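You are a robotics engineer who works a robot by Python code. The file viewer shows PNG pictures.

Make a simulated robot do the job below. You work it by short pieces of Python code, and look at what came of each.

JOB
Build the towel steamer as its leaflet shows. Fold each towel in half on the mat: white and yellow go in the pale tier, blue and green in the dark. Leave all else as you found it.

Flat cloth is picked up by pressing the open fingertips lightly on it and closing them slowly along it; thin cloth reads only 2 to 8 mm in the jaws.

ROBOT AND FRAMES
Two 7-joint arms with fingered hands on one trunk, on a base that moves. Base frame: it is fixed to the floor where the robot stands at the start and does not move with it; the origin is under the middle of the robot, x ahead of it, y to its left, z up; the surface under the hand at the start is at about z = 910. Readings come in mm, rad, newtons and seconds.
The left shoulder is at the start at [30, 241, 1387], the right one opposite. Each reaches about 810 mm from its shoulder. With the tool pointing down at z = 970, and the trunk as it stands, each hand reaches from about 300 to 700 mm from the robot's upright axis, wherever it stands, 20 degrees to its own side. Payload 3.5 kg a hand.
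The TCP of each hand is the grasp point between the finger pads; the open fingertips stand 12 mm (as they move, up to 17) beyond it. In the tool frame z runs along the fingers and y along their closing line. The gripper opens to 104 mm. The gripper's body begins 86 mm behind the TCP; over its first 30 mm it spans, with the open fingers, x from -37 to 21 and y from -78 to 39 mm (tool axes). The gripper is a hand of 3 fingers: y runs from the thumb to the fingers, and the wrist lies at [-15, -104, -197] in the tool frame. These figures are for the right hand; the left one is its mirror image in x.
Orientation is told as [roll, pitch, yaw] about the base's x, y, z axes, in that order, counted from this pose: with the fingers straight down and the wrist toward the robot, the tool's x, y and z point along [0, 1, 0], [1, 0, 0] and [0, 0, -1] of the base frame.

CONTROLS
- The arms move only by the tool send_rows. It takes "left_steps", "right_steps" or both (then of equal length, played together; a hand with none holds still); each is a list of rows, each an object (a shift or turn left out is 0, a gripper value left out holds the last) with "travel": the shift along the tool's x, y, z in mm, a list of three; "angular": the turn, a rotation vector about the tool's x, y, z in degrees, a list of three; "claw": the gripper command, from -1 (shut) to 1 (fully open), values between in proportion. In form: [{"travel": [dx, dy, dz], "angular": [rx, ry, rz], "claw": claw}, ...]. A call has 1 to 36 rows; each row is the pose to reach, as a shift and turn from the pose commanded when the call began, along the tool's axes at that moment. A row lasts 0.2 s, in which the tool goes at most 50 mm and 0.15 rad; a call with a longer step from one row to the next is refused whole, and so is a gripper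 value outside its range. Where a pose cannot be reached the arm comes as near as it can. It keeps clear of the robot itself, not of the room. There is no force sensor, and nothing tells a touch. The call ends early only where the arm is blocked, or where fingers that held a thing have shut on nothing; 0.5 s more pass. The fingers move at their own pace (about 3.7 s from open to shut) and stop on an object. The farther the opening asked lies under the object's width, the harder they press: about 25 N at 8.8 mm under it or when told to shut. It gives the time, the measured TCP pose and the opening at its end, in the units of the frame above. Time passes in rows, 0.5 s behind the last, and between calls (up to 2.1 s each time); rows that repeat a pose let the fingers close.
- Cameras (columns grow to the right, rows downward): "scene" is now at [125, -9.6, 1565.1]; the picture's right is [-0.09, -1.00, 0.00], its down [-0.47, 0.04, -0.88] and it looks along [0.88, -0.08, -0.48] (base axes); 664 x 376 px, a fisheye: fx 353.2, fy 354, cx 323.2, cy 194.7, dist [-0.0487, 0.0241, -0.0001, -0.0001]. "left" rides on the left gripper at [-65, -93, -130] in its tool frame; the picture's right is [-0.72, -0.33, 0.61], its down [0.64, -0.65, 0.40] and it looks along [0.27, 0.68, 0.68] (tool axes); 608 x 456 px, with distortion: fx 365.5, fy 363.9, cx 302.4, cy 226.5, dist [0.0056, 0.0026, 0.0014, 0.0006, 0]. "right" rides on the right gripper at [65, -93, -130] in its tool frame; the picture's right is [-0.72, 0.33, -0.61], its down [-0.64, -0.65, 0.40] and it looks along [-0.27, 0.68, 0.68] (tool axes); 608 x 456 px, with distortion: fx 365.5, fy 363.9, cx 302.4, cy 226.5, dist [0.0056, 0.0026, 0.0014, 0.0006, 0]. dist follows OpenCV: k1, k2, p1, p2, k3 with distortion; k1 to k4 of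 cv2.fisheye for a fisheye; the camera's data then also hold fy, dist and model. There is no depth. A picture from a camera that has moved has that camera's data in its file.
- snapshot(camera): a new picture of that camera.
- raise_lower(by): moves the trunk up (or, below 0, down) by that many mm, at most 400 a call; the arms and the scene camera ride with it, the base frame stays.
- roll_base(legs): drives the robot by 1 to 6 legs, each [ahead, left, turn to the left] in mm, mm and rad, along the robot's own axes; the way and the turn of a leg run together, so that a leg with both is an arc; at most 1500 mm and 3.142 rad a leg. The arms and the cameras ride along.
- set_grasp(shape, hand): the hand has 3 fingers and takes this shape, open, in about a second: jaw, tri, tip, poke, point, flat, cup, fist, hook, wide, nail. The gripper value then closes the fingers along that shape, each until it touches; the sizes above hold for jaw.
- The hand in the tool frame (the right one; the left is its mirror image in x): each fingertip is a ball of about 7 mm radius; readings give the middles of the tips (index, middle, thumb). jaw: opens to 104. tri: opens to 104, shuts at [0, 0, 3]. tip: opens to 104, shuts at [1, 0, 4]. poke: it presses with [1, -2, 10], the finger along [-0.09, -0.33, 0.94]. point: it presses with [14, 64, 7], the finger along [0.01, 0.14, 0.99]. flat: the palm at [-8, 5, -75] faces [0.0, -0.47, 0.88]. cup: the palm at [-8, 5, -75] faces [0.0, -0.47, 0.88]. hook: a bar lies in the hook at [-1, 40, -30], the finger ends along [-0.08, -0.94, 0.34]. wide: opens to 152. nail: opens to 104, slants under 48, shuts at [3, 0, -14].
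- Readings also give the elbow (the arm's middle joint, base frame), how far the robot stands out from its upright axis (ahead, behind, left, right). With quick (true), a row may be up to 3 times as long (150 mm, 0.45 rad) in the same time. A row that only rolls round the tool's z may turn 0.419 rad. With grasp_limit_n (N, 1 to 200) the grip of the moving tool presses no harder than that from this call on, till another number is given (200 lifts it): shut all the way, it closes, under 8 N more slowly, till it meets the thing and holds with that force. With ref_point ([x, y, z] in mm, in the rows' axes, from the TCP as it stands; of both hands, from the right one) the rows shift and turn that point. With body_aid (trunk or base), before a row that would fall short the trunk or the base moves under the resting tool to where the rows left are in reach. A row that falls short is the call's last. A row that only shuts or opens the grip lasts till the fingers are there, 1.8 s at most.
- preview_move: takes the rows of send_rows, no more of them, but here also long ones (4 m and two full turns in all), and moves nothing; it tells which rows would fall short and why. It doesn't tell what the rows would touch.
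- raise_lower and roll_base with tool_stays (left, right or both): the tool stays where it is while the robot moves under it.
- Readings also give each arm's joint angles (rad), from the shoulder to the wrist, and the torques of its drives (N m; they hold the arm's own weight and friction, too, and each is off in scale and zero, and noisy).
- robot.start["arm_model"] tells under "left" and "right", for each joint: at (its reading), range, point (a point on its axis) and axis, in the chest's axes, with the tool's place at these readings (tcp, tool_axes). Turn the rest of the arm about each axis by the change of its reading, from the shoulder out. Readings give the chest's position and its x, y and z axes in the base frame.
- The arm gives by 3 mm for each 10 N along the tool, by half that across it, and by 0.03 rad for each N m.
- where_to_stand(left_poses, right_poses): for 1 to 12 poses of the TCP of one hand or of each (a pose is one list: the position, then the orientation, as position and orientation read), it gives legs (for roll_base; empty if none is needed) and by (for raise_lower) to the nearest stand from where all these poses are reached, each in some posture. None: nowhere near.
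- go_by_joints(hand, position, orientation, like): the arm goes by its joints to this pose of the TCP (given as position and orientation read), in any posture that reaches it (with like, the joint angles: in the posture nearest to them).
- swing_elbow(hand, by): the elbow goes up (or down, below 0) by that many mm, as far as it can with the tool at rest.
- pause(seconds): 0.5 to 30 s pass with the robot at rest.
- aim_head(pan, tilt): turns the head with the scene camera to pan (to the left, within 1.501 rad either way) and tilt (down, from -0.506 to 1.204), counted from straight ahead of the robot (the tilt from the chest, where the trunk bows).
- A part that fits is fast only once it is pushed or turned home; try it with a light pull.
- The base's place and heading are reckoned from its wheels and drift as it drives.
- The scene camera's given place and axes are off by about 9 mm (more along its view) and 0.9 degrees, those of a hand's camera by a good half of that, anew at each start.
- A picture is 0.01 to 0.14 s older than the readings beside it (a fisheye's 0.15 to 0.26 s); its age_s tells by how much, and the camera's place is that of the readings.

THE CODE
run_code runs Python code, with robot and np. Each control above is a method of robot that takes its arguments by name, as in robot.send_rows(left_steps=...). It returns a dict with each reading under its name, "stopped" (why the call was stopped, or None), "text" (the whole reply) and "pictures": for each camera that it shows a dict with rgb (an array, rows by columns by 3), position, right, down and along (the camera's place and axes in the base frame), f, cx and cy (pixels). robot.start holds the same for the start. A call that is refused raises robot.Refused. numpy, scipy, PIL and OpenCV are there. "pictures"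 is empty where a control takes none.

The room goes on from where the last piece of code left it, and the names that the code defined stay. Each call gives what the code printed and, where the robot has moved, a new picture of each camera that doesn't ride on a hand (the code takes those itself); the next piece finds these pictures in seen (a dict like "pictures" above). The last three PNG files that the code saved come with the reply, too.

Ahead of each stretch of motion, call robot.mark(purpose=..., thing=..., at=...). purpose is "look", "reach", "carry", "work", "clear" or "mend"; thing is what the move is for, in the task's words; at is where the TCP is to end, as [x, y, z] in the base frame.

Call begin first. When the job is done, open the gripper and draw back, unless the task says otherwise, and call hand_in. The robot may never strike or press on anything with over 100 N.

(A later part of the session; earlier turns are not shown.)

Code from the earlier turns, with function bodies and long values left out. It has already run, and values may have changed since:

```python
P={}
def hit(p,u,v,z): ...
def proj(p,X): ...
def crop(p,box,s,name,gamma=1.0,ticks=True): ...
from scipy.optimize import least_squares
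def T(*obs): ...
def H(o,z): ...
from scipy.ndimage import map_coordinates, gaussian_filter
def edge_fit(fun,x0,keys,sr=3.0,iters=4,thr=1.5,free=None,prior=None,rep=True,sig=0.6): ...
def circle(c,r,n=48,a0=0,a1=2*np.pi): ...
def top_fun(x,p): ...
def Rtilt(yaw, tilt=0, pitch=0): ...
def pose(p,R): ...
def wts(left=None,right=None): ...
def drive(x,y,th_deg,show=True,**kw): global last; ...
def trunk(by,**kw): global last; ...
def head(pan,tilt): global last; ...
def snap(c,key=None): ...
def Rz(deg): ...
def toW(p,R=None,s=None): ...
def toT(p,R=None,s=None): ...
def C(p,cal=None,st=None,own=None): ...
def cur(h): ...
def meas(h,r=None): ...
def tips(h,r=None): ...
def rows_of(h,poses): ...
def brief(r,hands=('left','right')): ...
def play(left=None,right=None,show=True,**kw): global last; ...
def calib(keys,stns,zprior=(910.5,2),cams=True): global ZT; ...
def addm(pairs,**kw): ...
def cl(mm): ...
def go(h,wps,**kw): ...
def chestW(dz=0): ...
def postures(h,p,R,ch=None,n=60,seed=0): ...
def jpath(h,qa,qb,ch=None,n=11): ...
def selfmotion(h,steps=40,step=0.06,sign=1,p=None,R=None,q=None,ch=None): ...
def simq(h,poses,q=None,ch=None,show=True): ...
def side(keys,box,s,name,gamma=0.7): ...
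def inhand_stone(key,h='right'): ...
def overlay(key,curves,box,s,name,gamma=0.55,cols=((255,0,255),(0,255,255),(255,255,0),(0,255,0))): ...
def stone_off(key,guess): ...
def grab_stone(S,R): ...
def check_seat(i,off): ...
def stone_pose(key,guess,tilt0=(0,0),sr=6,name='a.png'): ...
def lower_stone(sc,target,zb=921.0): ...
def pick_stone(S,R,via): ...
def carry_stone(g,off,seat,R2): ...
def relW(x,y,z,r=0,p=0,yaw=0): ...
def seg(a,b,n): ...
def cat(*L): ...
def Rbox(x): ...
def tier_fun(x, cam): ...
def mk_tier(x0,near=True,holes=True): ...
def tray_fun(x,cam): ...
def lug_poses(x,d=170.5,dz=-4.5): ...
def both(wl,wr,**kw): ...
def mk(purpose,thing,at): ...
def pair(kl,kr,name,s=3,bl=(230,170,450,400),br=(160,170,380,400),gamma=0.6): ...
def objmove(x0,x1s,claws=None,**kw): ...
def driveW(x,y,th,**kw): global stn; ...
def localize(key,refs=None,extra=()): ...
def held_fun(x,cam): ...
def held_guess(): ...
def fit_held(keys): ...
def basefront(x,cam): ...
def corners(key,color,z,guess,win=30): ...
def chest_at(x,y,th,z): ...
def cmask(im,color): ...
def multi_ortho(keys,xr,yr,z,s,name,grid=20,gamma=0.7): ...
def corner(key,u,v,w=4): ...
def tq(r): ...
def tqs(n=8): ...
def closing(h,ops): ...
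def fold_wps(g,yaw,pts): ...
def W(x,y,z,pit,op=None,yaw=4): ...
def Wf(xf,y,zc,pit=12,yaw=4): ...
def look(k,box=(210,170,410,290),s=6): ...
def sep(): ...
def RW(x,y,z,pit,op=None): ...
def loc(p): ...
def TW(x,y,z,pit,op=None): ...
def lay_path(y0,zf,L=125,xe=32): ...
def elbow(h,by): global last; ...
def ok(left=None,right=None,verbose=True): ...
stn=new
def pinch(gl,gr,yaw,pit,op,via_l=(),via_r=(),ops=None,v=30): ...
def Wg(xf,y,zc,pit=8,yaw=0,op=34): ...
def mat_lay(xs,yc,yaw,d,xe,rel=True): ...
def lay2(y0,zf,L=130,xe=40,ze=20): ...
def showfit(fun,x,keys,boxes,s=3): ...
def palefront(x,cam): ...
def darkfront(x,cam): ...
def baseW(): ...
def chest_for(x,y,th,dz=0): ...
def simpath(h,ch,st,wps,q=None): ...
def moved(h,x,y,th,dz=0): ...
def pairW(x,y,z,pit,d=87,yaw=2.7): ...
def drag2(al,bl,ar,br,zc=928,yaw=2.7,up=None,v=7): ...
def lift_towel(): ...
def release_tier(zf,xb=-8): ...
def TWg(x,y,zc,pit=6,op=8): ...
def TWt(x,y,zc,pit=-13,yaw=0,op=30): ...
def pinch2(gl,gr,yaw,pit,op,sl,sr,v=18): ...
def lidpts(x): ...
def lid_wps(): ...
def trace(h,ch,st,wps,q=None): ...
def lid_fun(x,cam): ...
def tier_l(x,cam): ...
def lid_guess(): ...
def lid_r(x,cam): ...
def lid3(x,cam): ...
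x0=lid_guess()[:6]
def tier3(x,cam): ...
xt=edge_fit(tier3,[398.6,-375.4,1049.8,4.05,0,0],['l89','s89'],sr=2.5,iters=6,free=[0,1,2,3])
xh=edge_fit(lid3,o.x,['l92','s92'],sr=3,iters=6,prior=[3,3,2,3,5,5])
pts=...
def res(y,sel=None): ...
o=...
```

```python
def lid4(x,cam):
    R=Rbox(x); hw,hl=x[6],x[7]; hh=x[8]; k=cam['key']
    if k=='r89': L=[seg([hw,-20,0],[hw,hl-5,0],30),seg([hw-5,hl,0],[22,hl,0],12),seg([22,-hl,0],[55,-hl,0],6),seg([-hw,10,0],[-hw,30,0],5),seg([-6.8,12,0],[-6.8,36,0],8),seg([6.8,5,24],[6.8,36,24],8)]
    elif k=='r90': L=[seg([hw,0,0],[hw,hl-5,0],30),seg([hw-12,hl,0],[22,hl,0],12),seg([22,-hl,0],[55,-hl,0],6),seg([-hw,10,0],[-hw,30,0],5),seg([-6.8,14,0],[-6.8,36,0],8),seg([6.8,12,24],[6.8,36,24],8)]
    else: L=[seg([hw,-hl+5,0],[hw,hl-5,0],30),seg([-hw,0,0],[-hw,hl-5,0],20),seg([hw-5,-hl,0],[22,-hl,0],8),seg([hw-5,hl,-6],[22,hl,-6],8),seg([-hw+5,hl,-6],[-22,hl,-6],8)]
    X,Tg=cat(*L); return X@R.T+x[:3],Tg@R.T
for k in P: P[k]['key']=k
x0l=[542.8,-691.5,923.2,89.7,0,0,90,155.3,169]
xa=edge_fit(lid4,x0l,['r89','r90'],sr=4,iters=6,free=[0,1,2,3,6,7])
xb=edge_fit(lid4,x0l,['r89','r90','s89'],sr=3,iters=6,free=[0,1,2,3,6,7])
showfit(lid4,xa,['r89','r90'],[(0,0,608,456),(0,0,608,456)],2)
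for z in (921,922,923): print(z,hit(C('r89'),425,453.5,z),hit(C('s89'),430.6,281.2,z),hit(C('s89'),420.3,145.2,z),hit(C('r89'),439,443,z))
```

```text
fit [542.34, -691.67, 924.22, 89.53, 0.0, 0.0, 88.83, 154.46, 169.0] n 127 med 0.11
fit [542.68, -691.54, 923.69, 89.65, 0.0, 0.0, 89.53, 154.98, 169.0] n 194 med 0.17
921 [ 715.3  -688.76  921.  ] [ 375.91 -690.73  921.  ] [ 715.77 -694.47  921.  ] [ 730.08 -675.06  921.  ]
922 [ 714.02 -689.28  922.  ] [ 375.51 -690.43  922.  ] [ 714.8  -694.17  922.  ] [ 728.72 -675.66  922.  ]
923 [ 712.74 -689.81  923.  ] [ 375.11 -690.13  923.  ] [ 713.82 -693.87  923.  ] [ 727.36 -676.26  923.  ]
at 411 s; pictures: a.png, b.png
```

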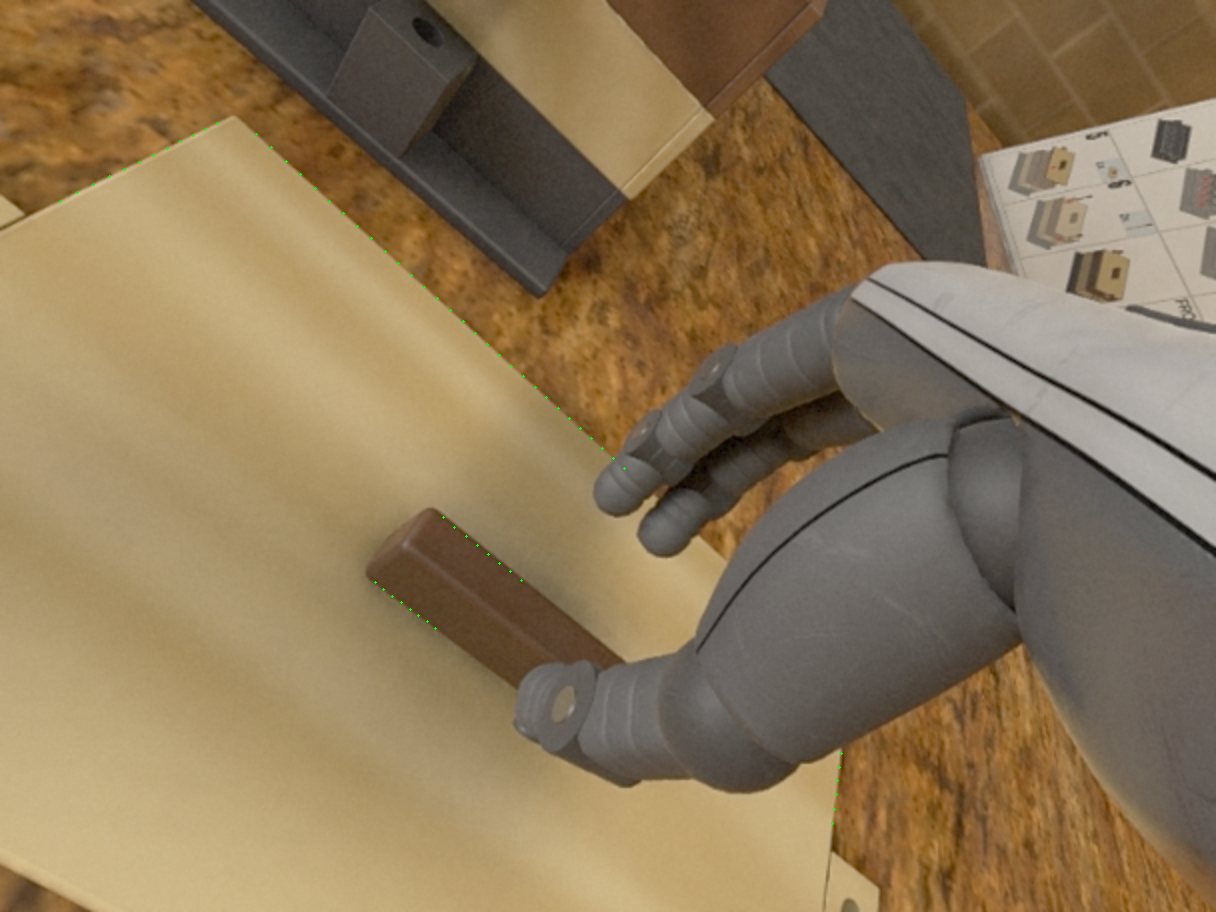

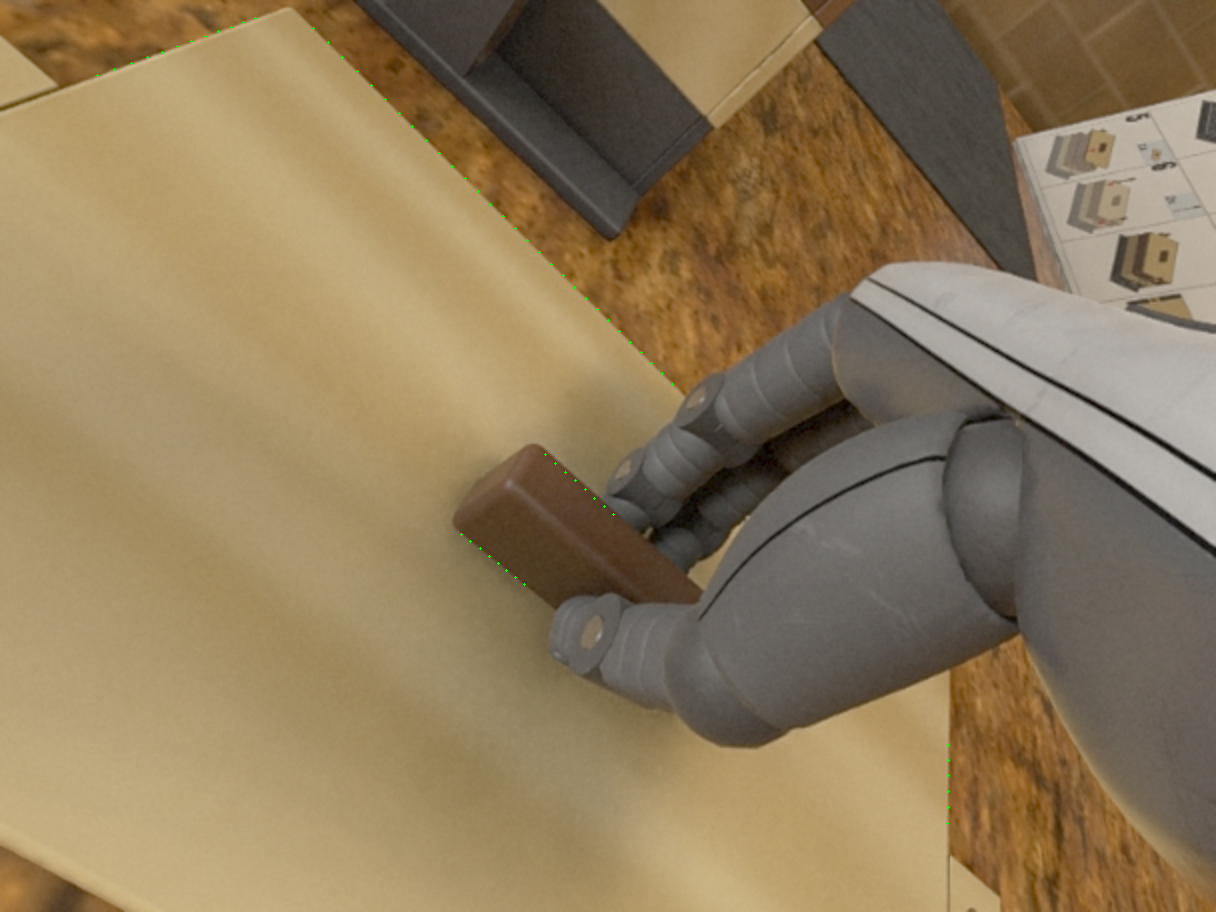

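```python
for z in (1078,1083):
    print(z)
    for n,uv in (('corner',(425.2,154.5)),('edge1',(499,230)),('edge2',(556,285)),('edge3',(606,332)),('far edge',(600,8)),('hole',(498.7,275)),('lug fo',(454,267)),('lug no',(496,318))): print('  ',n,loc(hit(C('l92'),*uv,z))[:2].round(1))
print('tier')
for n,uv in (('corner',(439.5,184)),('edge',(520,262)),('hole',(516,300.5)),('lug fo',(475,291.5)),('lug no',(514,340))): print('  ',n,loc(hit(C('l89'),*uv,1049.5))[:2].round(1))
print(loc(C('l92')['position']),loc(C('l89')['position']))
print('scene',loc(hit(C('s92'),358,273.6,1077)),loc(hit(C('s92'),357.5,237,1083)),loc(hit(C('s92'),143.3,261,1083)),loc(hit(C('s92'),153,223,1083)))
print('scene tier',loc(hit(C('s89'),349.7,277,1049.8)),loc(hit(C('s89'),348.3,181,1049.8)),loc(hit(C('s89'),150,268,1049.8)))
print(loc(meas('right')[0]))
localize('s92',extra=['r92'])
```

```text
1078
   corner [ 92.5 150.2]
   edge1 [ 21.7 152.7]
   edge2 [-14.6 153.1]
   edge3 [-38.8 153.1]
   far edge [91.  33.9]
   hole [  3.2 167.8]
   lug fo [ 20.  181.5]
   lug no [-12.3 181.8]
1083
   corner [ 88.2 150.8]
   edge1 [ 19.2 153.2]
   edge2 [-16.1 153.6]
   edge3 [-39.7 153.6]
   far edge [86.7 37.6]
   hole [  1.2 167.9]
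   lug fo [ 17.5 181.3]
   lug no [-13.9 181.6]
tier
   corner [ 89.3 154.6]
   edge [ 14.3 154.4]
   hole [ -1.  169.7]
   lug fo [ 15.2 182.8]
   lug no [-16.3 183.6]
[ -71.38  172.31 1266.46] [ -70.97  172.39 1266.86]
scene [ -91.85 -162.2  1077.  ] [ -39.13 -162.66 1083.  ] [ -90.33  149.21 1083.  ] [ -24.86  149.88 1083.  ]
scene tier [ -86.14 -153.   1049.8 ] [  83.37 -154.84 1049.8 ] [ -87.42  153.72 1049.8 ]
[  -2.43    0.25 1098.8 ]
s92-s2 n=156 0.04; s92-s3 n=191 0.03; s92-s4 n=104 0.03; s92-s5 n=222 0.03; s92-r1 n=102 0.03; s92-r2 n=85 0.06; r92-s92 n=121 0.03; r92-s2 n=75 0.03; r92-s3 n=98 0.03; r92-s4 n=50 0.03; 
stn {15: [4.18, 15.25, 1.17]} own {'s92': [-0.39, 0.08, -0.07, -0.03, 0.01, 0.01], 'r92': [0.21, 0.22, 0.28, -0.0, -0.0, 0.03]}
at 411 s; pictures: none, as the robot has not moved
```

```python
last=robot.pause(seconds=0.5)
look('93',(120,130,400,320),4)
print([P[k].get('age_s') for k in ('l93','r93','s93')])
localize('s93')
print(meas('right')[0])
xh=edge_fit(lid3,[400,-378,1083,3.3,0,0.5],['l93','r93','s93'],sr=5,iters=7,prior=[5,5,3,3,3,3])
for k in ('l89','s89'): P[k]['stn']=stn
xt=edge_fit(tier3,[400.6,-376.4,1049.8,4.0,0,0],['l89','s89'],sr=3,iters=6,free=[0,1,3])
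overlay('l93',[lid3(xh,C('l93'))[0]],(410,0,608,340),4,'a.png')
overlay('s93',[lid3(xh,C('s93'))[0]],(130,210,380,300),5,'b.png')
overlay('r93',[lid3(xh,C('r93'))[0]],(0,0,608,456),2,'c.png')
```

```text
[0.042, 0.016, 0.198]
s93-s2 n=158 0.03; s93-s3 n=189 0.03; s93-s4 n=105 0.03; s93-s5 n=222 0.04; s93-r1 n=106 0.03; s93-r2 n=88 0.06; 
stn {15: [3.99, 15.78, 1.15]} own {'s93': [-0.0, -0.01, -0.01, -0.03, -0.0, 0.0]}
[ 401.02 -376.59 1098.8 ]
fit [400.85, -378.71, 1083.37, 3.77, -0.51, 1.55] n 102 med 0.2
fit [402.16, -376.22, 1049.8, 3.96, 0.0, 0.0] n 119 med 0.26
at 412 s; pictures: scene, a.png, b.png, c.png
```

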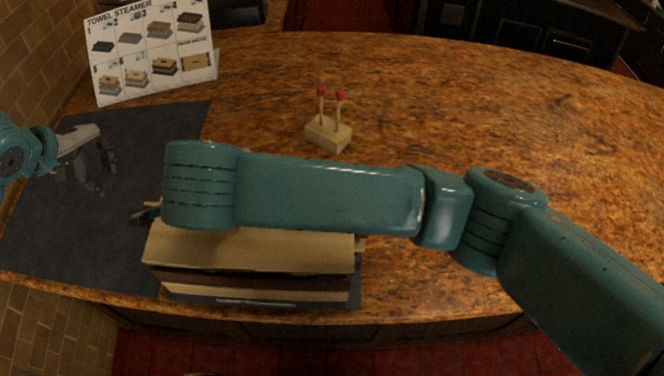

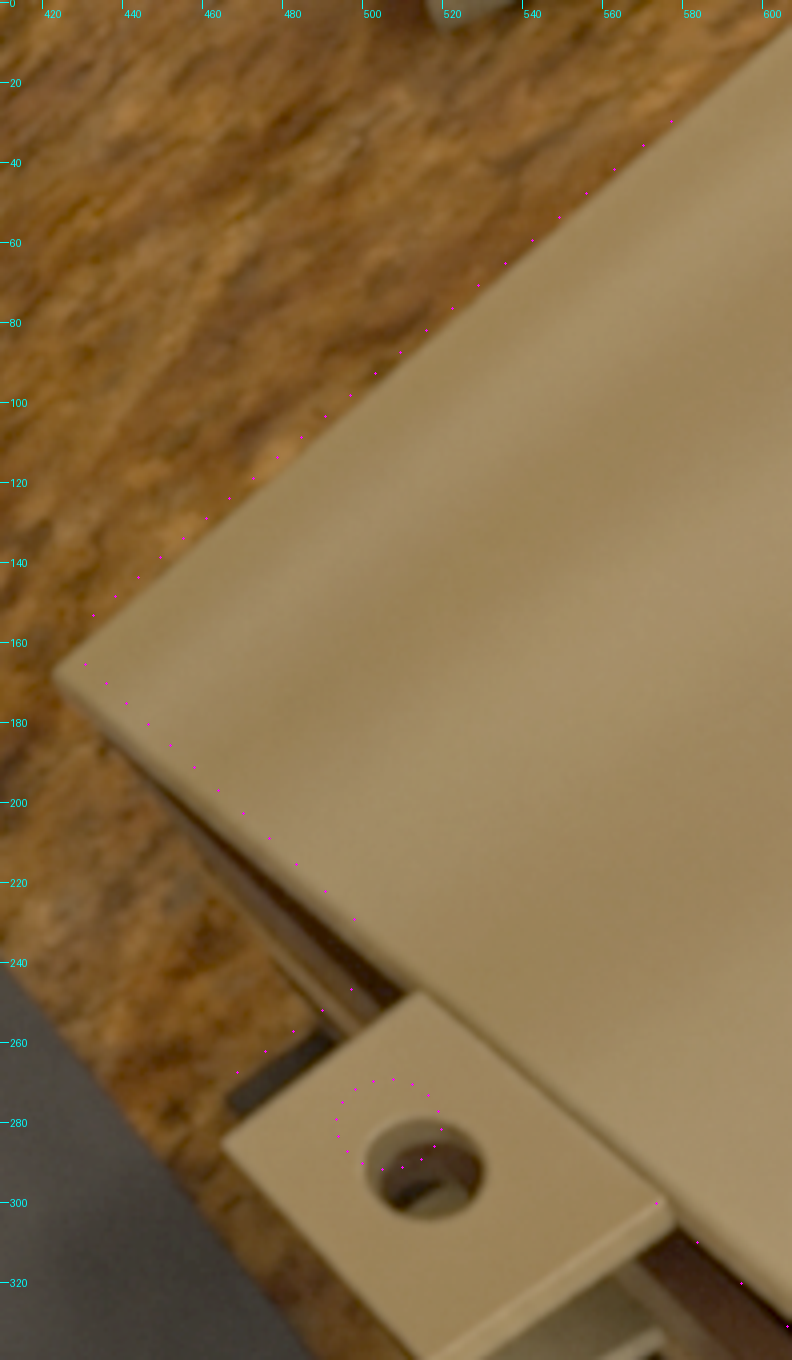

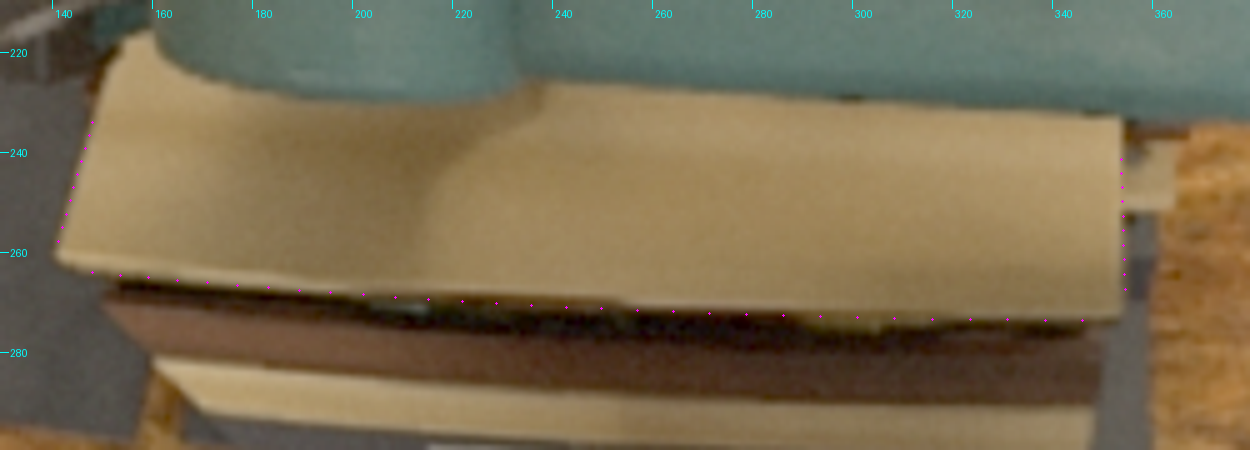

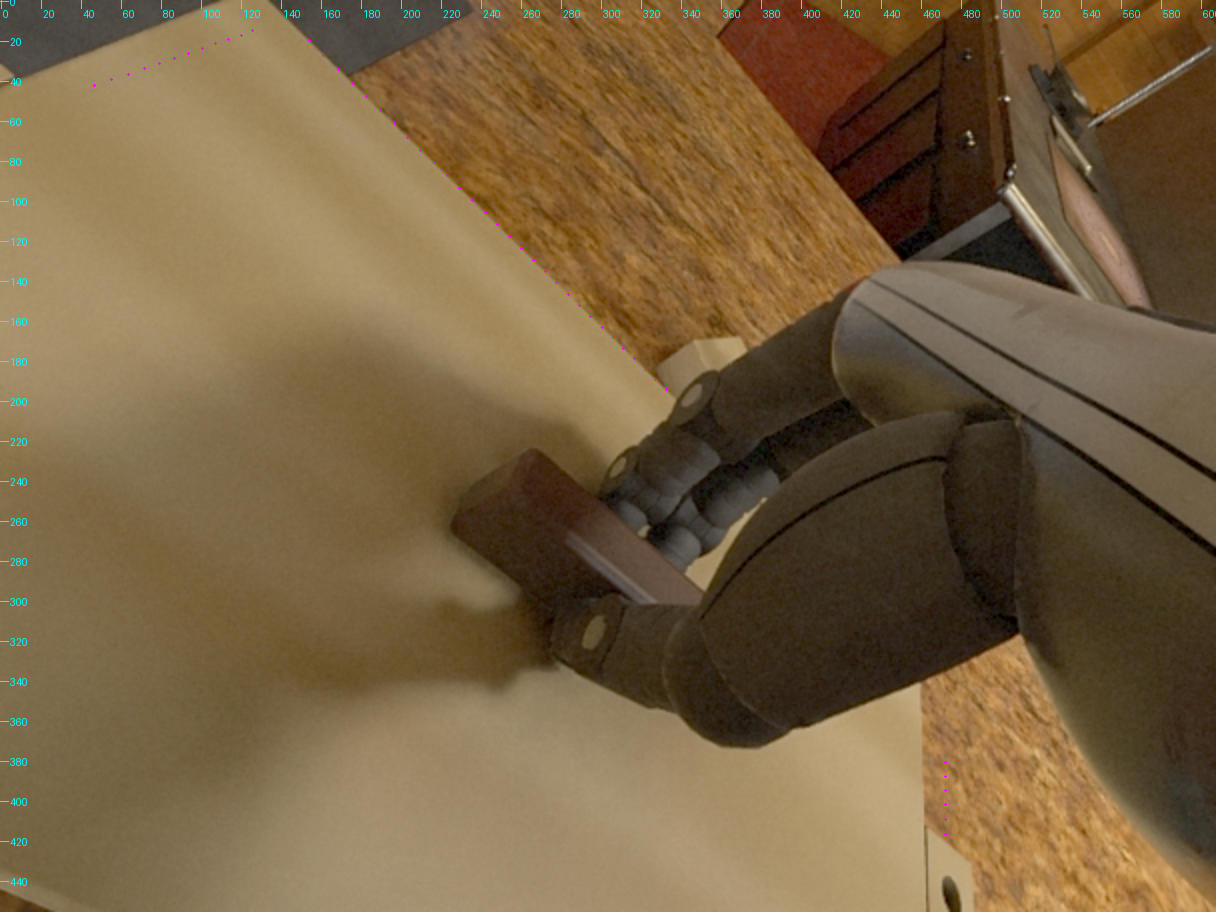

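```python
last=robot.pause(seconds=2.0)
look('94',(120,130,400,320),4)
def hole_l(k):
    im=P[k]['rgb'][240:330,470:560].astype(float).sum(2); im=gaussian_filter(im,4); v,u=np.unravel_index(im[10:70,15:65].argmin(),(60,50)); return u+485,v+250
print(hole_l('l92'),hole_l('l93'),hole_l('l94'))
pair('l94','r94','a.png',1.3,(0,0,608,456),(0,0,608,456),0.7)
```

```text
(np.int64(501), np.int64(277)) (np.int64(515), np.int64(294)) (np.int64(486), np.int64(263))
at 414 s; pictures: scene, b.png, a.png
```

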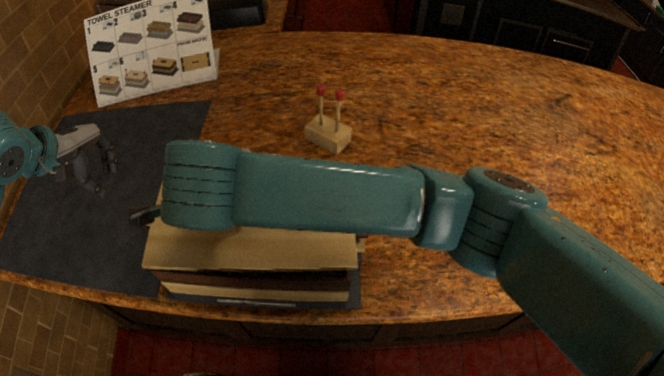

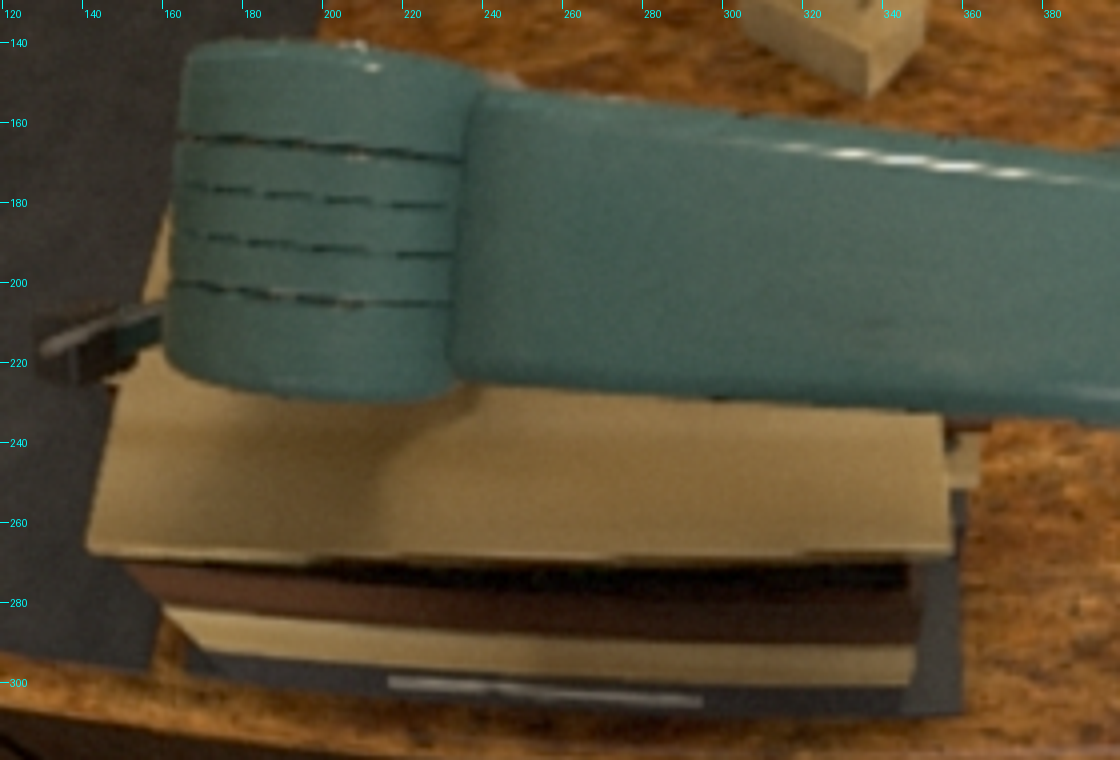

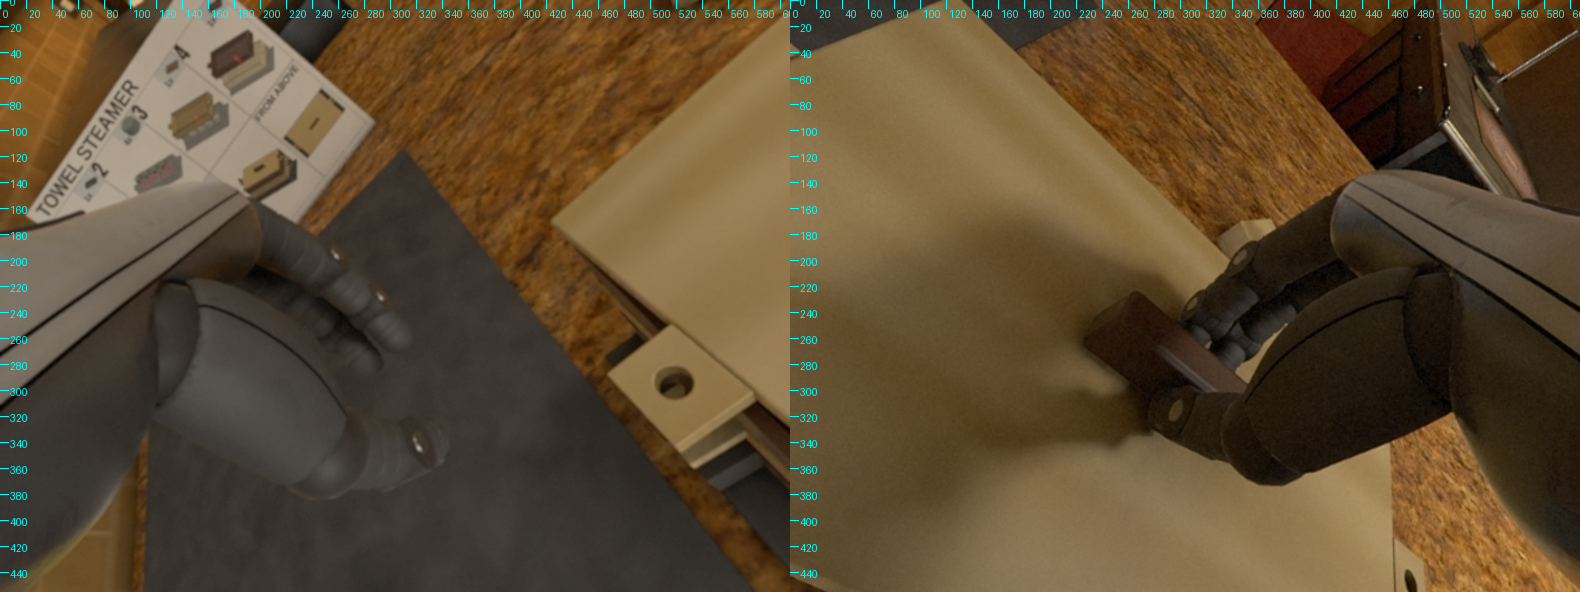

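```python
xh=edge_fit(lid3,[401,-377.5,1084,7.2,0,0.5],['l94','r94','s94'],sr=6,iters=8,prior=[5,5,3,3,3,3])
overlay('l94',[lid3(xh,C('l94'))[0]],(410,0,608,340),4,'a.png')
overlay('s94',[lid3(xh,C('s94'))[0]],(130,210,380,300),5,'b.png')
overlay('r94',[lid3(xh,C('r94'))[0]],(0,0,608,456),2,'c.png')
print(meas('right')[0],cur('right')[0])
```

```text
fit [401.36, -378.18, 1083.78, 7.41, 1.54, 1.97] n 151 med 0.38
[ 400.93 -376.69 1098.8 ] [ 402.16 -376.47 1098.  ]
at 414 s; pictures: a.png, b.png, c.png
```

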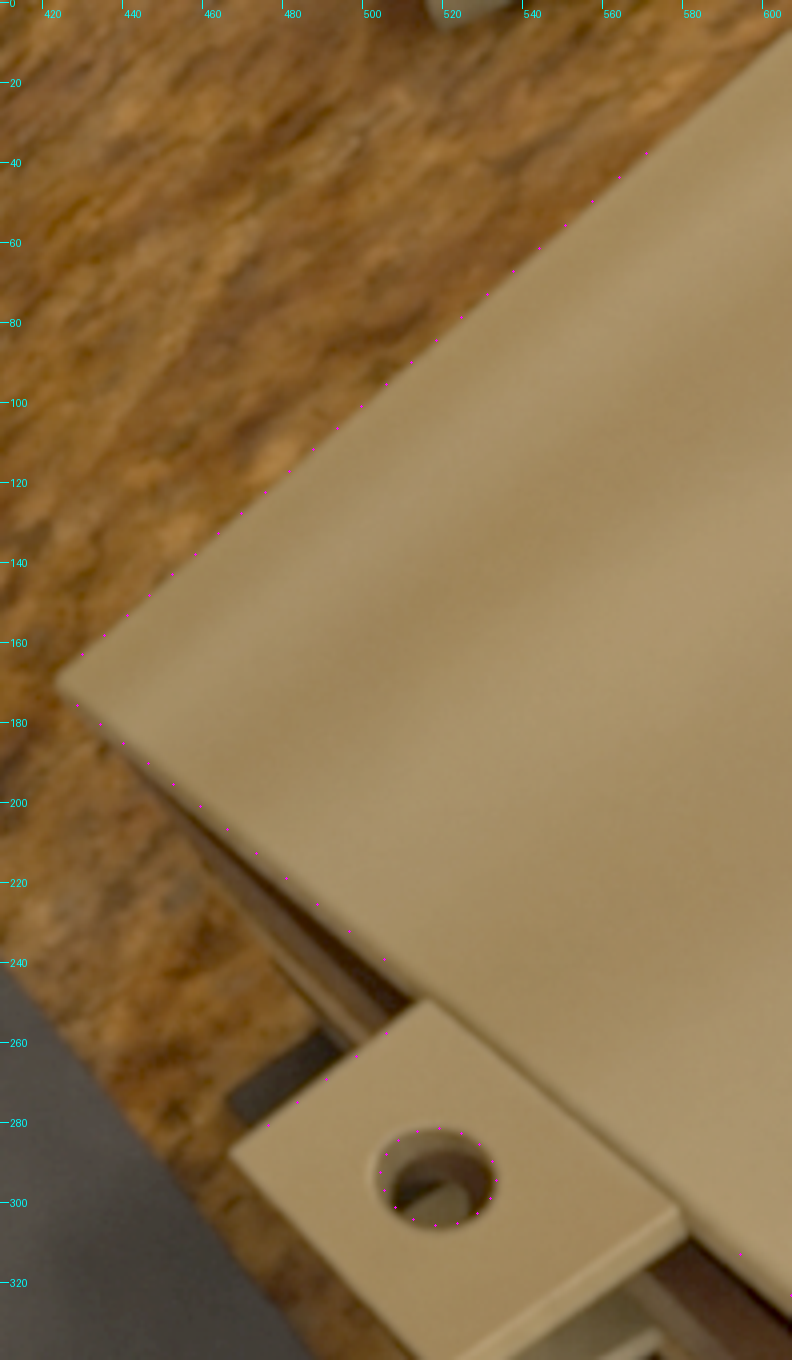

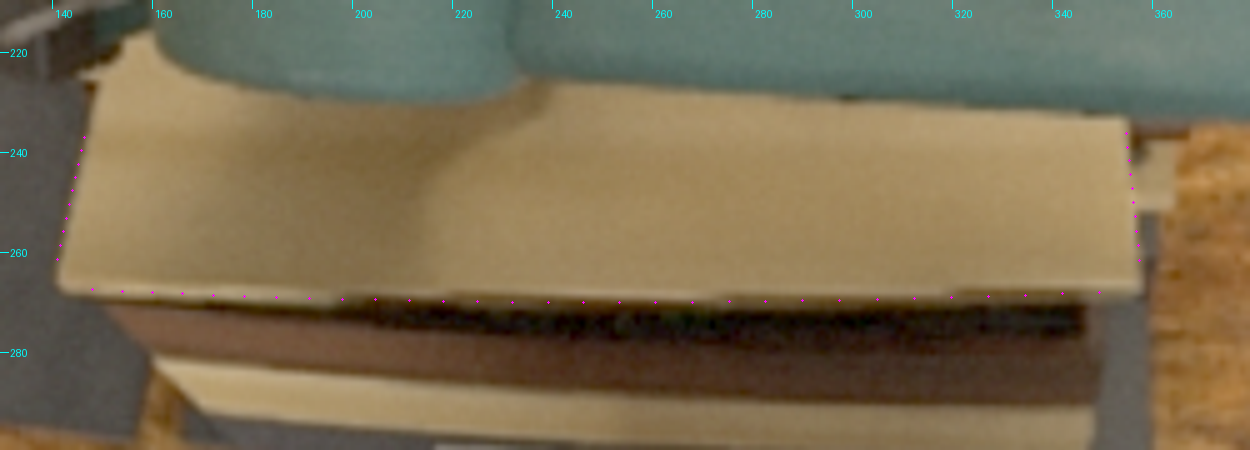

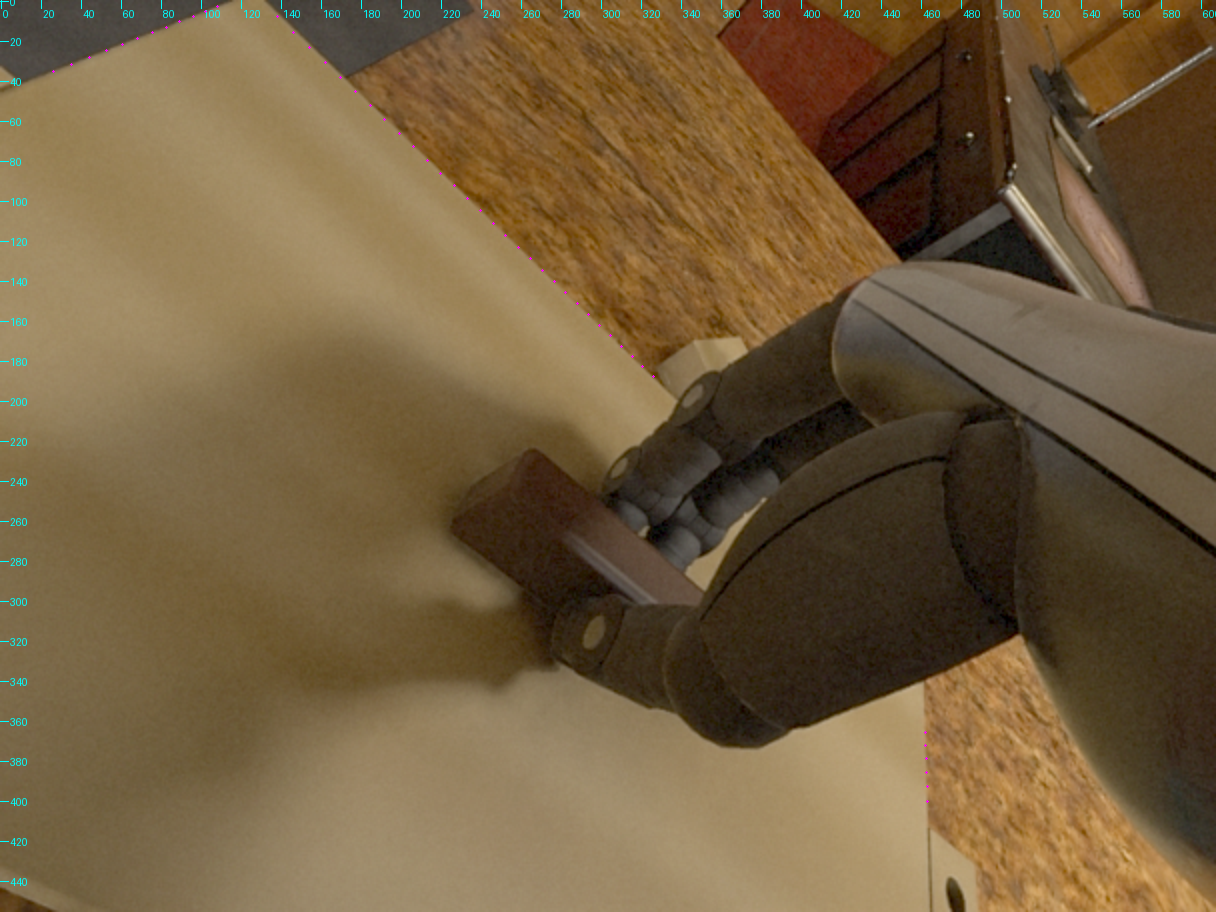

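```python
def hold_to(h,xnow,xnew):
    p,R,c=cur(h); D=Rbox(xnew)@Rbox(xnow).T
    return np.array(xnew[:3])+D@(p-np.array(xnow[:3])),D@R
xgoal=[402.2,-376.2,1069.5,3.96,0,0]
p1,R1=hold_to('right',xh,xgoal)
qr=go('right',[(p1+[0,0,7],R1),(p1,R1)],v=3,w=0.015,blend=0.5); qr+=[qr[-1]]*2
ok(None,qr)
r=play(None,qr); tq(r)
look('95',(120,130,400,320),4)
xh=edge_fit(lid3,xgoal,['l95','r95','s95'],sr=6,iters=8,prior=[5,5,3,3,3,3])
overlay('l95',[lid3(xh,C('l95'))[0]],(410,0,608,370),4,'a.png')
overlay('s95',[lid3(xh,C('s95'))[0]],(130,210,380,300),5,'b.png')
overlay('r95',[lid3(xh,C('r95'))[0]],(0,0,608,456),2,'c.png')
```

```text
right elbow min z 1233 end [ 313. -661. 1233.]
t 416.1 stopped: None
  right W [ 401.97 -373.97 1084.2 ] [-1.3 -1.9  0.6] open 14.7 elbow [322.0, -676.0, 1266.0] q [1.159, -0.141, -1.562, 1.616, 0.464, -1.799, 1.682]
  tq [7.74, 7.82, 5.61, 0.93, -0.27, 0.5, -0.03] [11.4, -4.15, 5.61, 3.25, -1.06, -0.15, 0.07]
fit [401.25, -376.51, 1069.36, 0.16, 0.13, -0.83] n 144 med 0.16
at 416 s; pictures: scene, a.png, b.png, c.png
```

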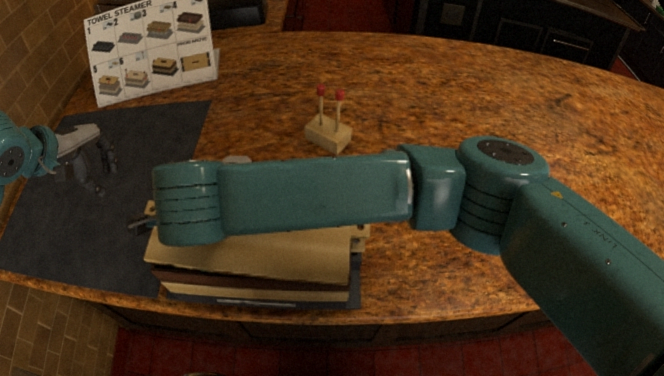

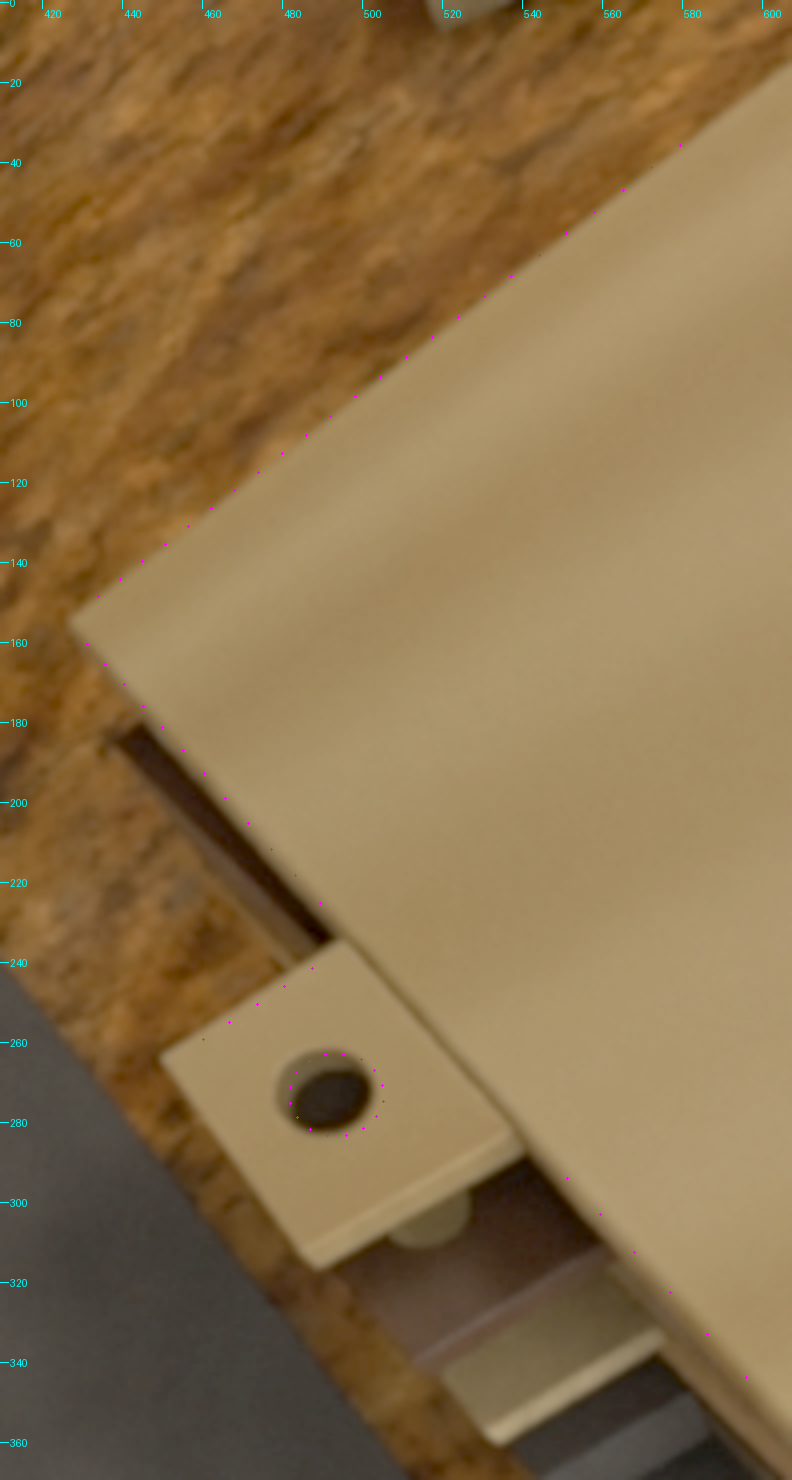

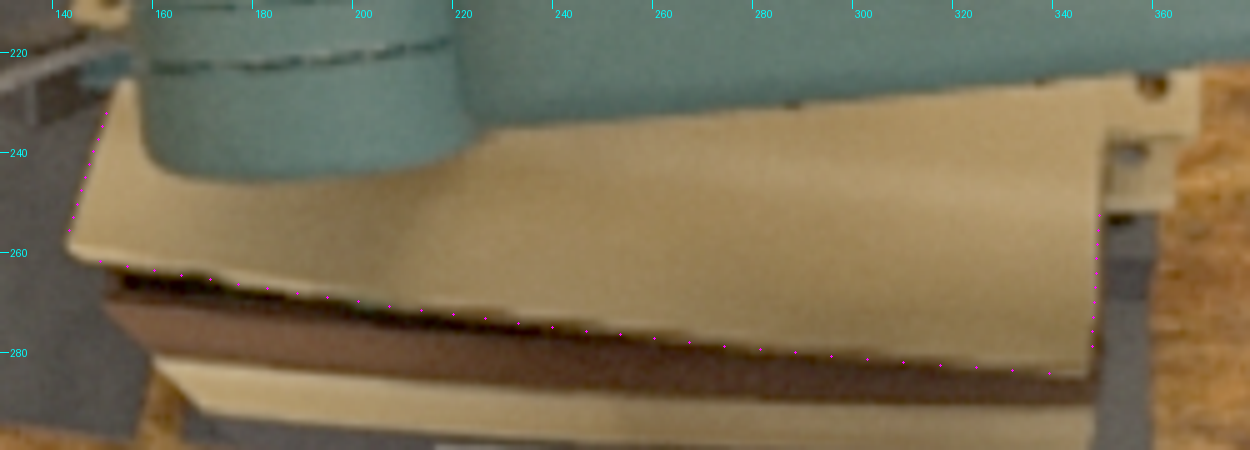

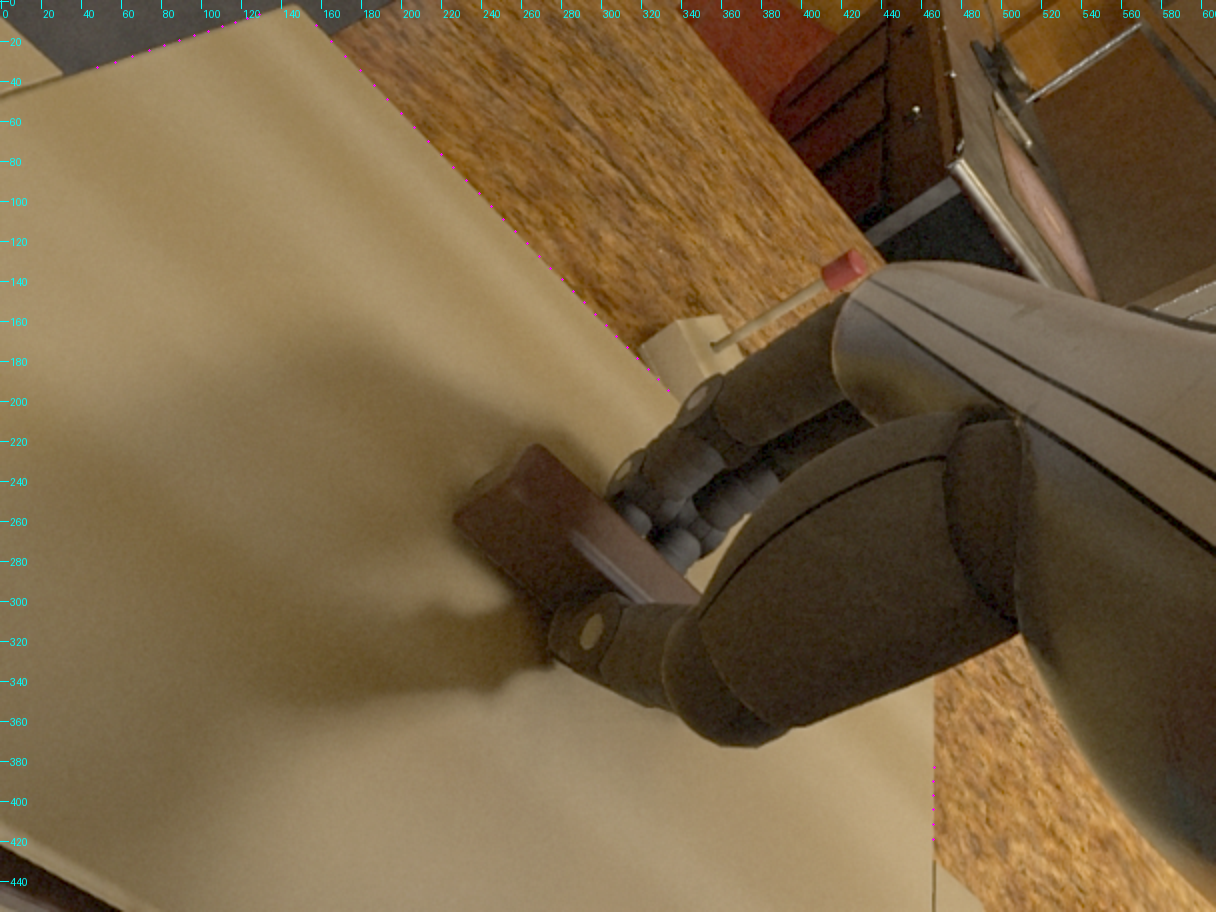

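```python
xgoal=[402.0,-376.2,1067.0,3.96,0,0]
p1,R1=hold_to('right',xh,xgoal)
qr=go('right',[(p1,R1)],v=2,w=0.011); qr+=[qr[-1]]*3
ok(None,qr)
r=play(None,qr,grasp_limit_n=35); tq(r); print(r['right_fingertips'])
look('96',(120,130,400,320),4)
def fitlid(k,x0,show=True):
    best=None
    for dy in (0,3,-3):
        x=list(x0); x[3]+=dy
        import io,contextlib
        with contextlib.redirect_stdout(io.StringIO()) as f: x=edge_fit(lid3,x,['l'+k,'r'+k,'s'+k],sr=6,iters=7,prior=[5,5,3,3,3,3])
        t=f.getvalue().split(); n=int(t[-3]); med=float(t[-1]); sc=n*(1-med)
        if best is None or sc>best[0]: best=(sc,x,f.getvalue())
    print(best[2].strip()); x=best[1]
    if show:
        overlay('l'+k,[lid3(x,C('l'+k))[0]],(410,0,608,370),4,'a.png'); overlay('s'+k,[lid3(x,C('s'+k))[0]],(130,210,380,300),5,'b.png')
    return x
xh=fitlid('96',xgoal)
```

```text
right elbow min z 1266 end [ 334. -669. 1267.]
t 419.0 stopped: None
  right W [ 402.48 -374.36 1082.3 ] [-1.4 -1.4  4.2] open 11.8 elbow [324.0, -683.0, 1266.0] q [1.162, -0.115, -1.566, 1.637, 0.473, -1.756, 1.634]
  tq [7.74, 8.36, 5.39, 1.95, -0.3, 0.51, -0.11] [11.22, -4.67, 5.75, 3.39, -0.99, -0.13, 0.01]
[[3.0, 13.3, 4.3], [-11.6, 11.0, 1.7], [2.9, -12.8, 1.5]]
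fit [406.05, -374.77, 1064.71, 6.21, -2.33, -1.24] n 94 med 0.54
at 419 s; pictures: scene, a.png, b.png
```

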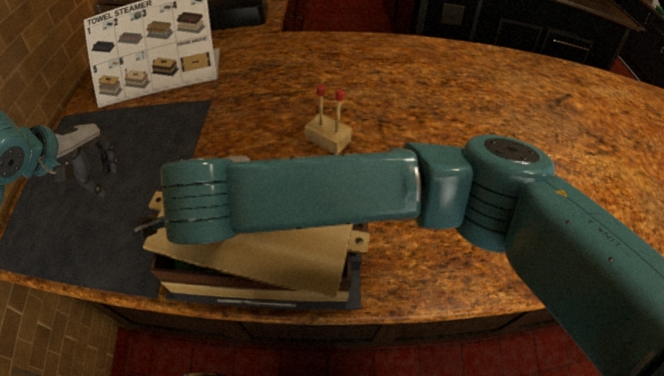

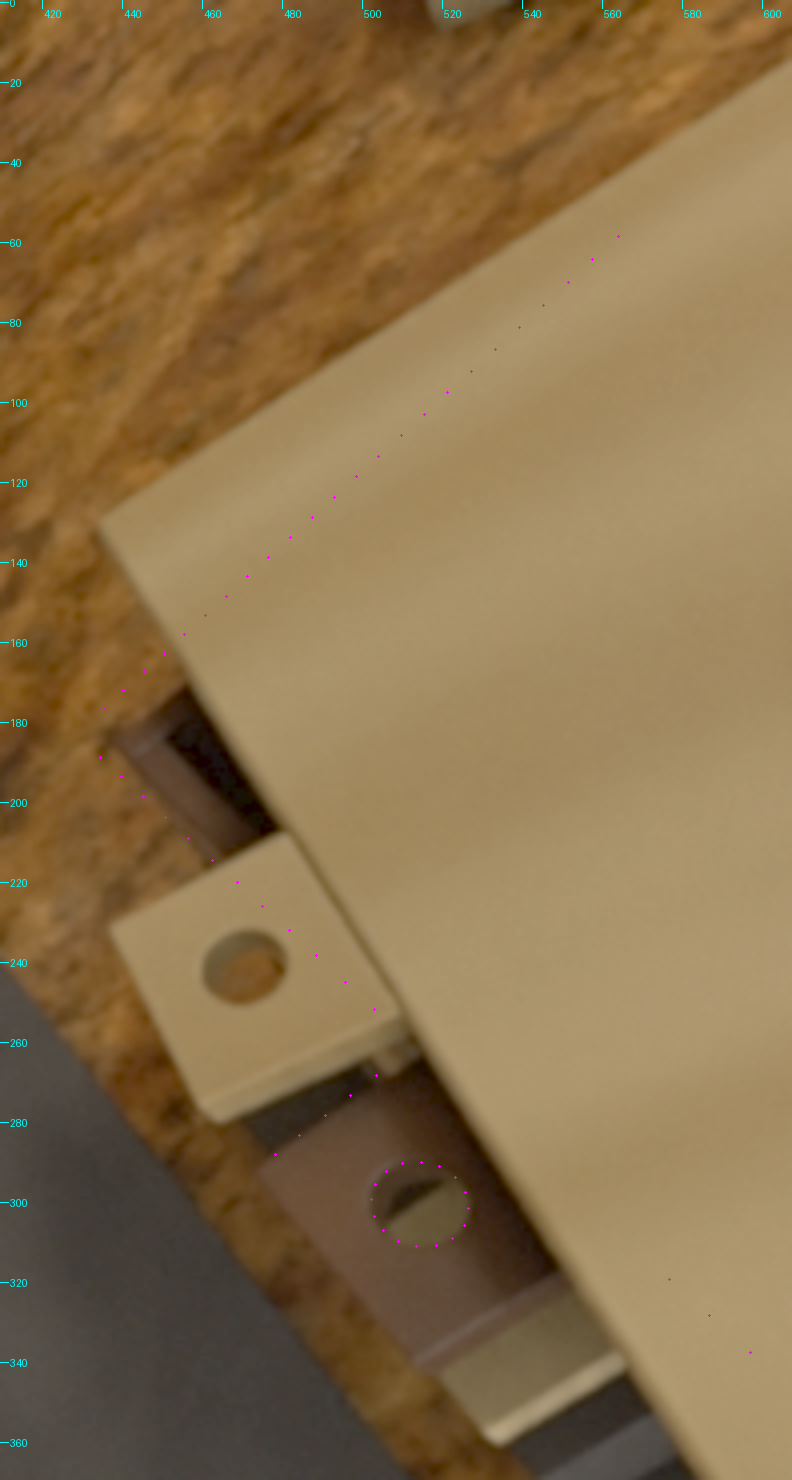

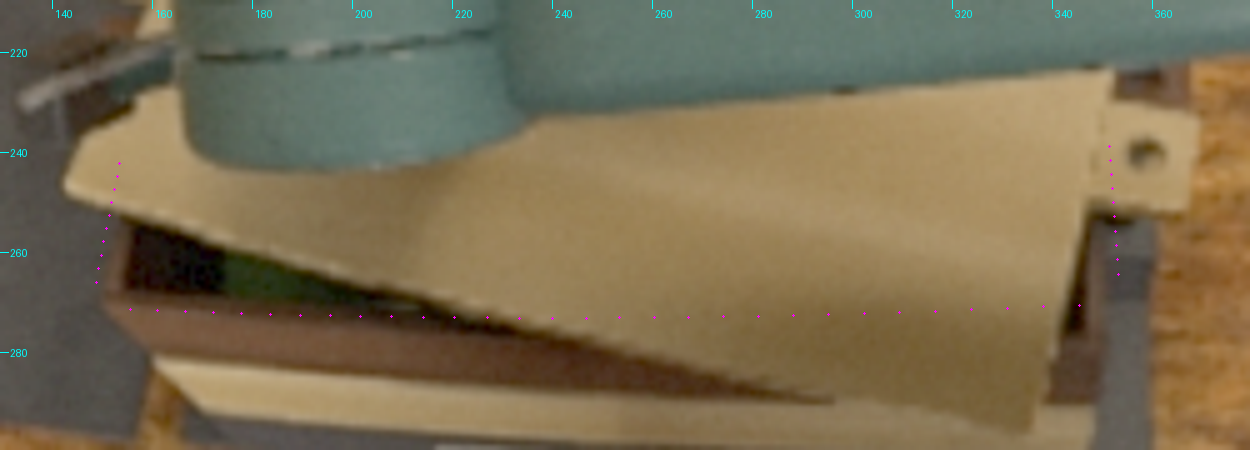

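```python
last=robot.pause(seconds=1.0)
look('97',(120,130,400,320),4)
print(last['right_fingertips'],last['right_opening'],meas('right')[0])
xh=fitlid('97',[402,-377,1067,-7,0,0])
overlay('r97',[lid3(xh,C('r97'))[0]],(0,0,608,456),2,'c.png')
```

```text
[[3.2, 12.5, 4.2], [-11.5, 11.6, 3.1], [0.7, -12.9, 1.8]] 11.2 [ 402.37 -374.16 1082.4 ]
fit [401.94, -376.65, 1066.03, -5.77, -0.73, 1.08] n 158 med 0.27
at 420 s; pictures: scene, a.png, b.png, c.png
```

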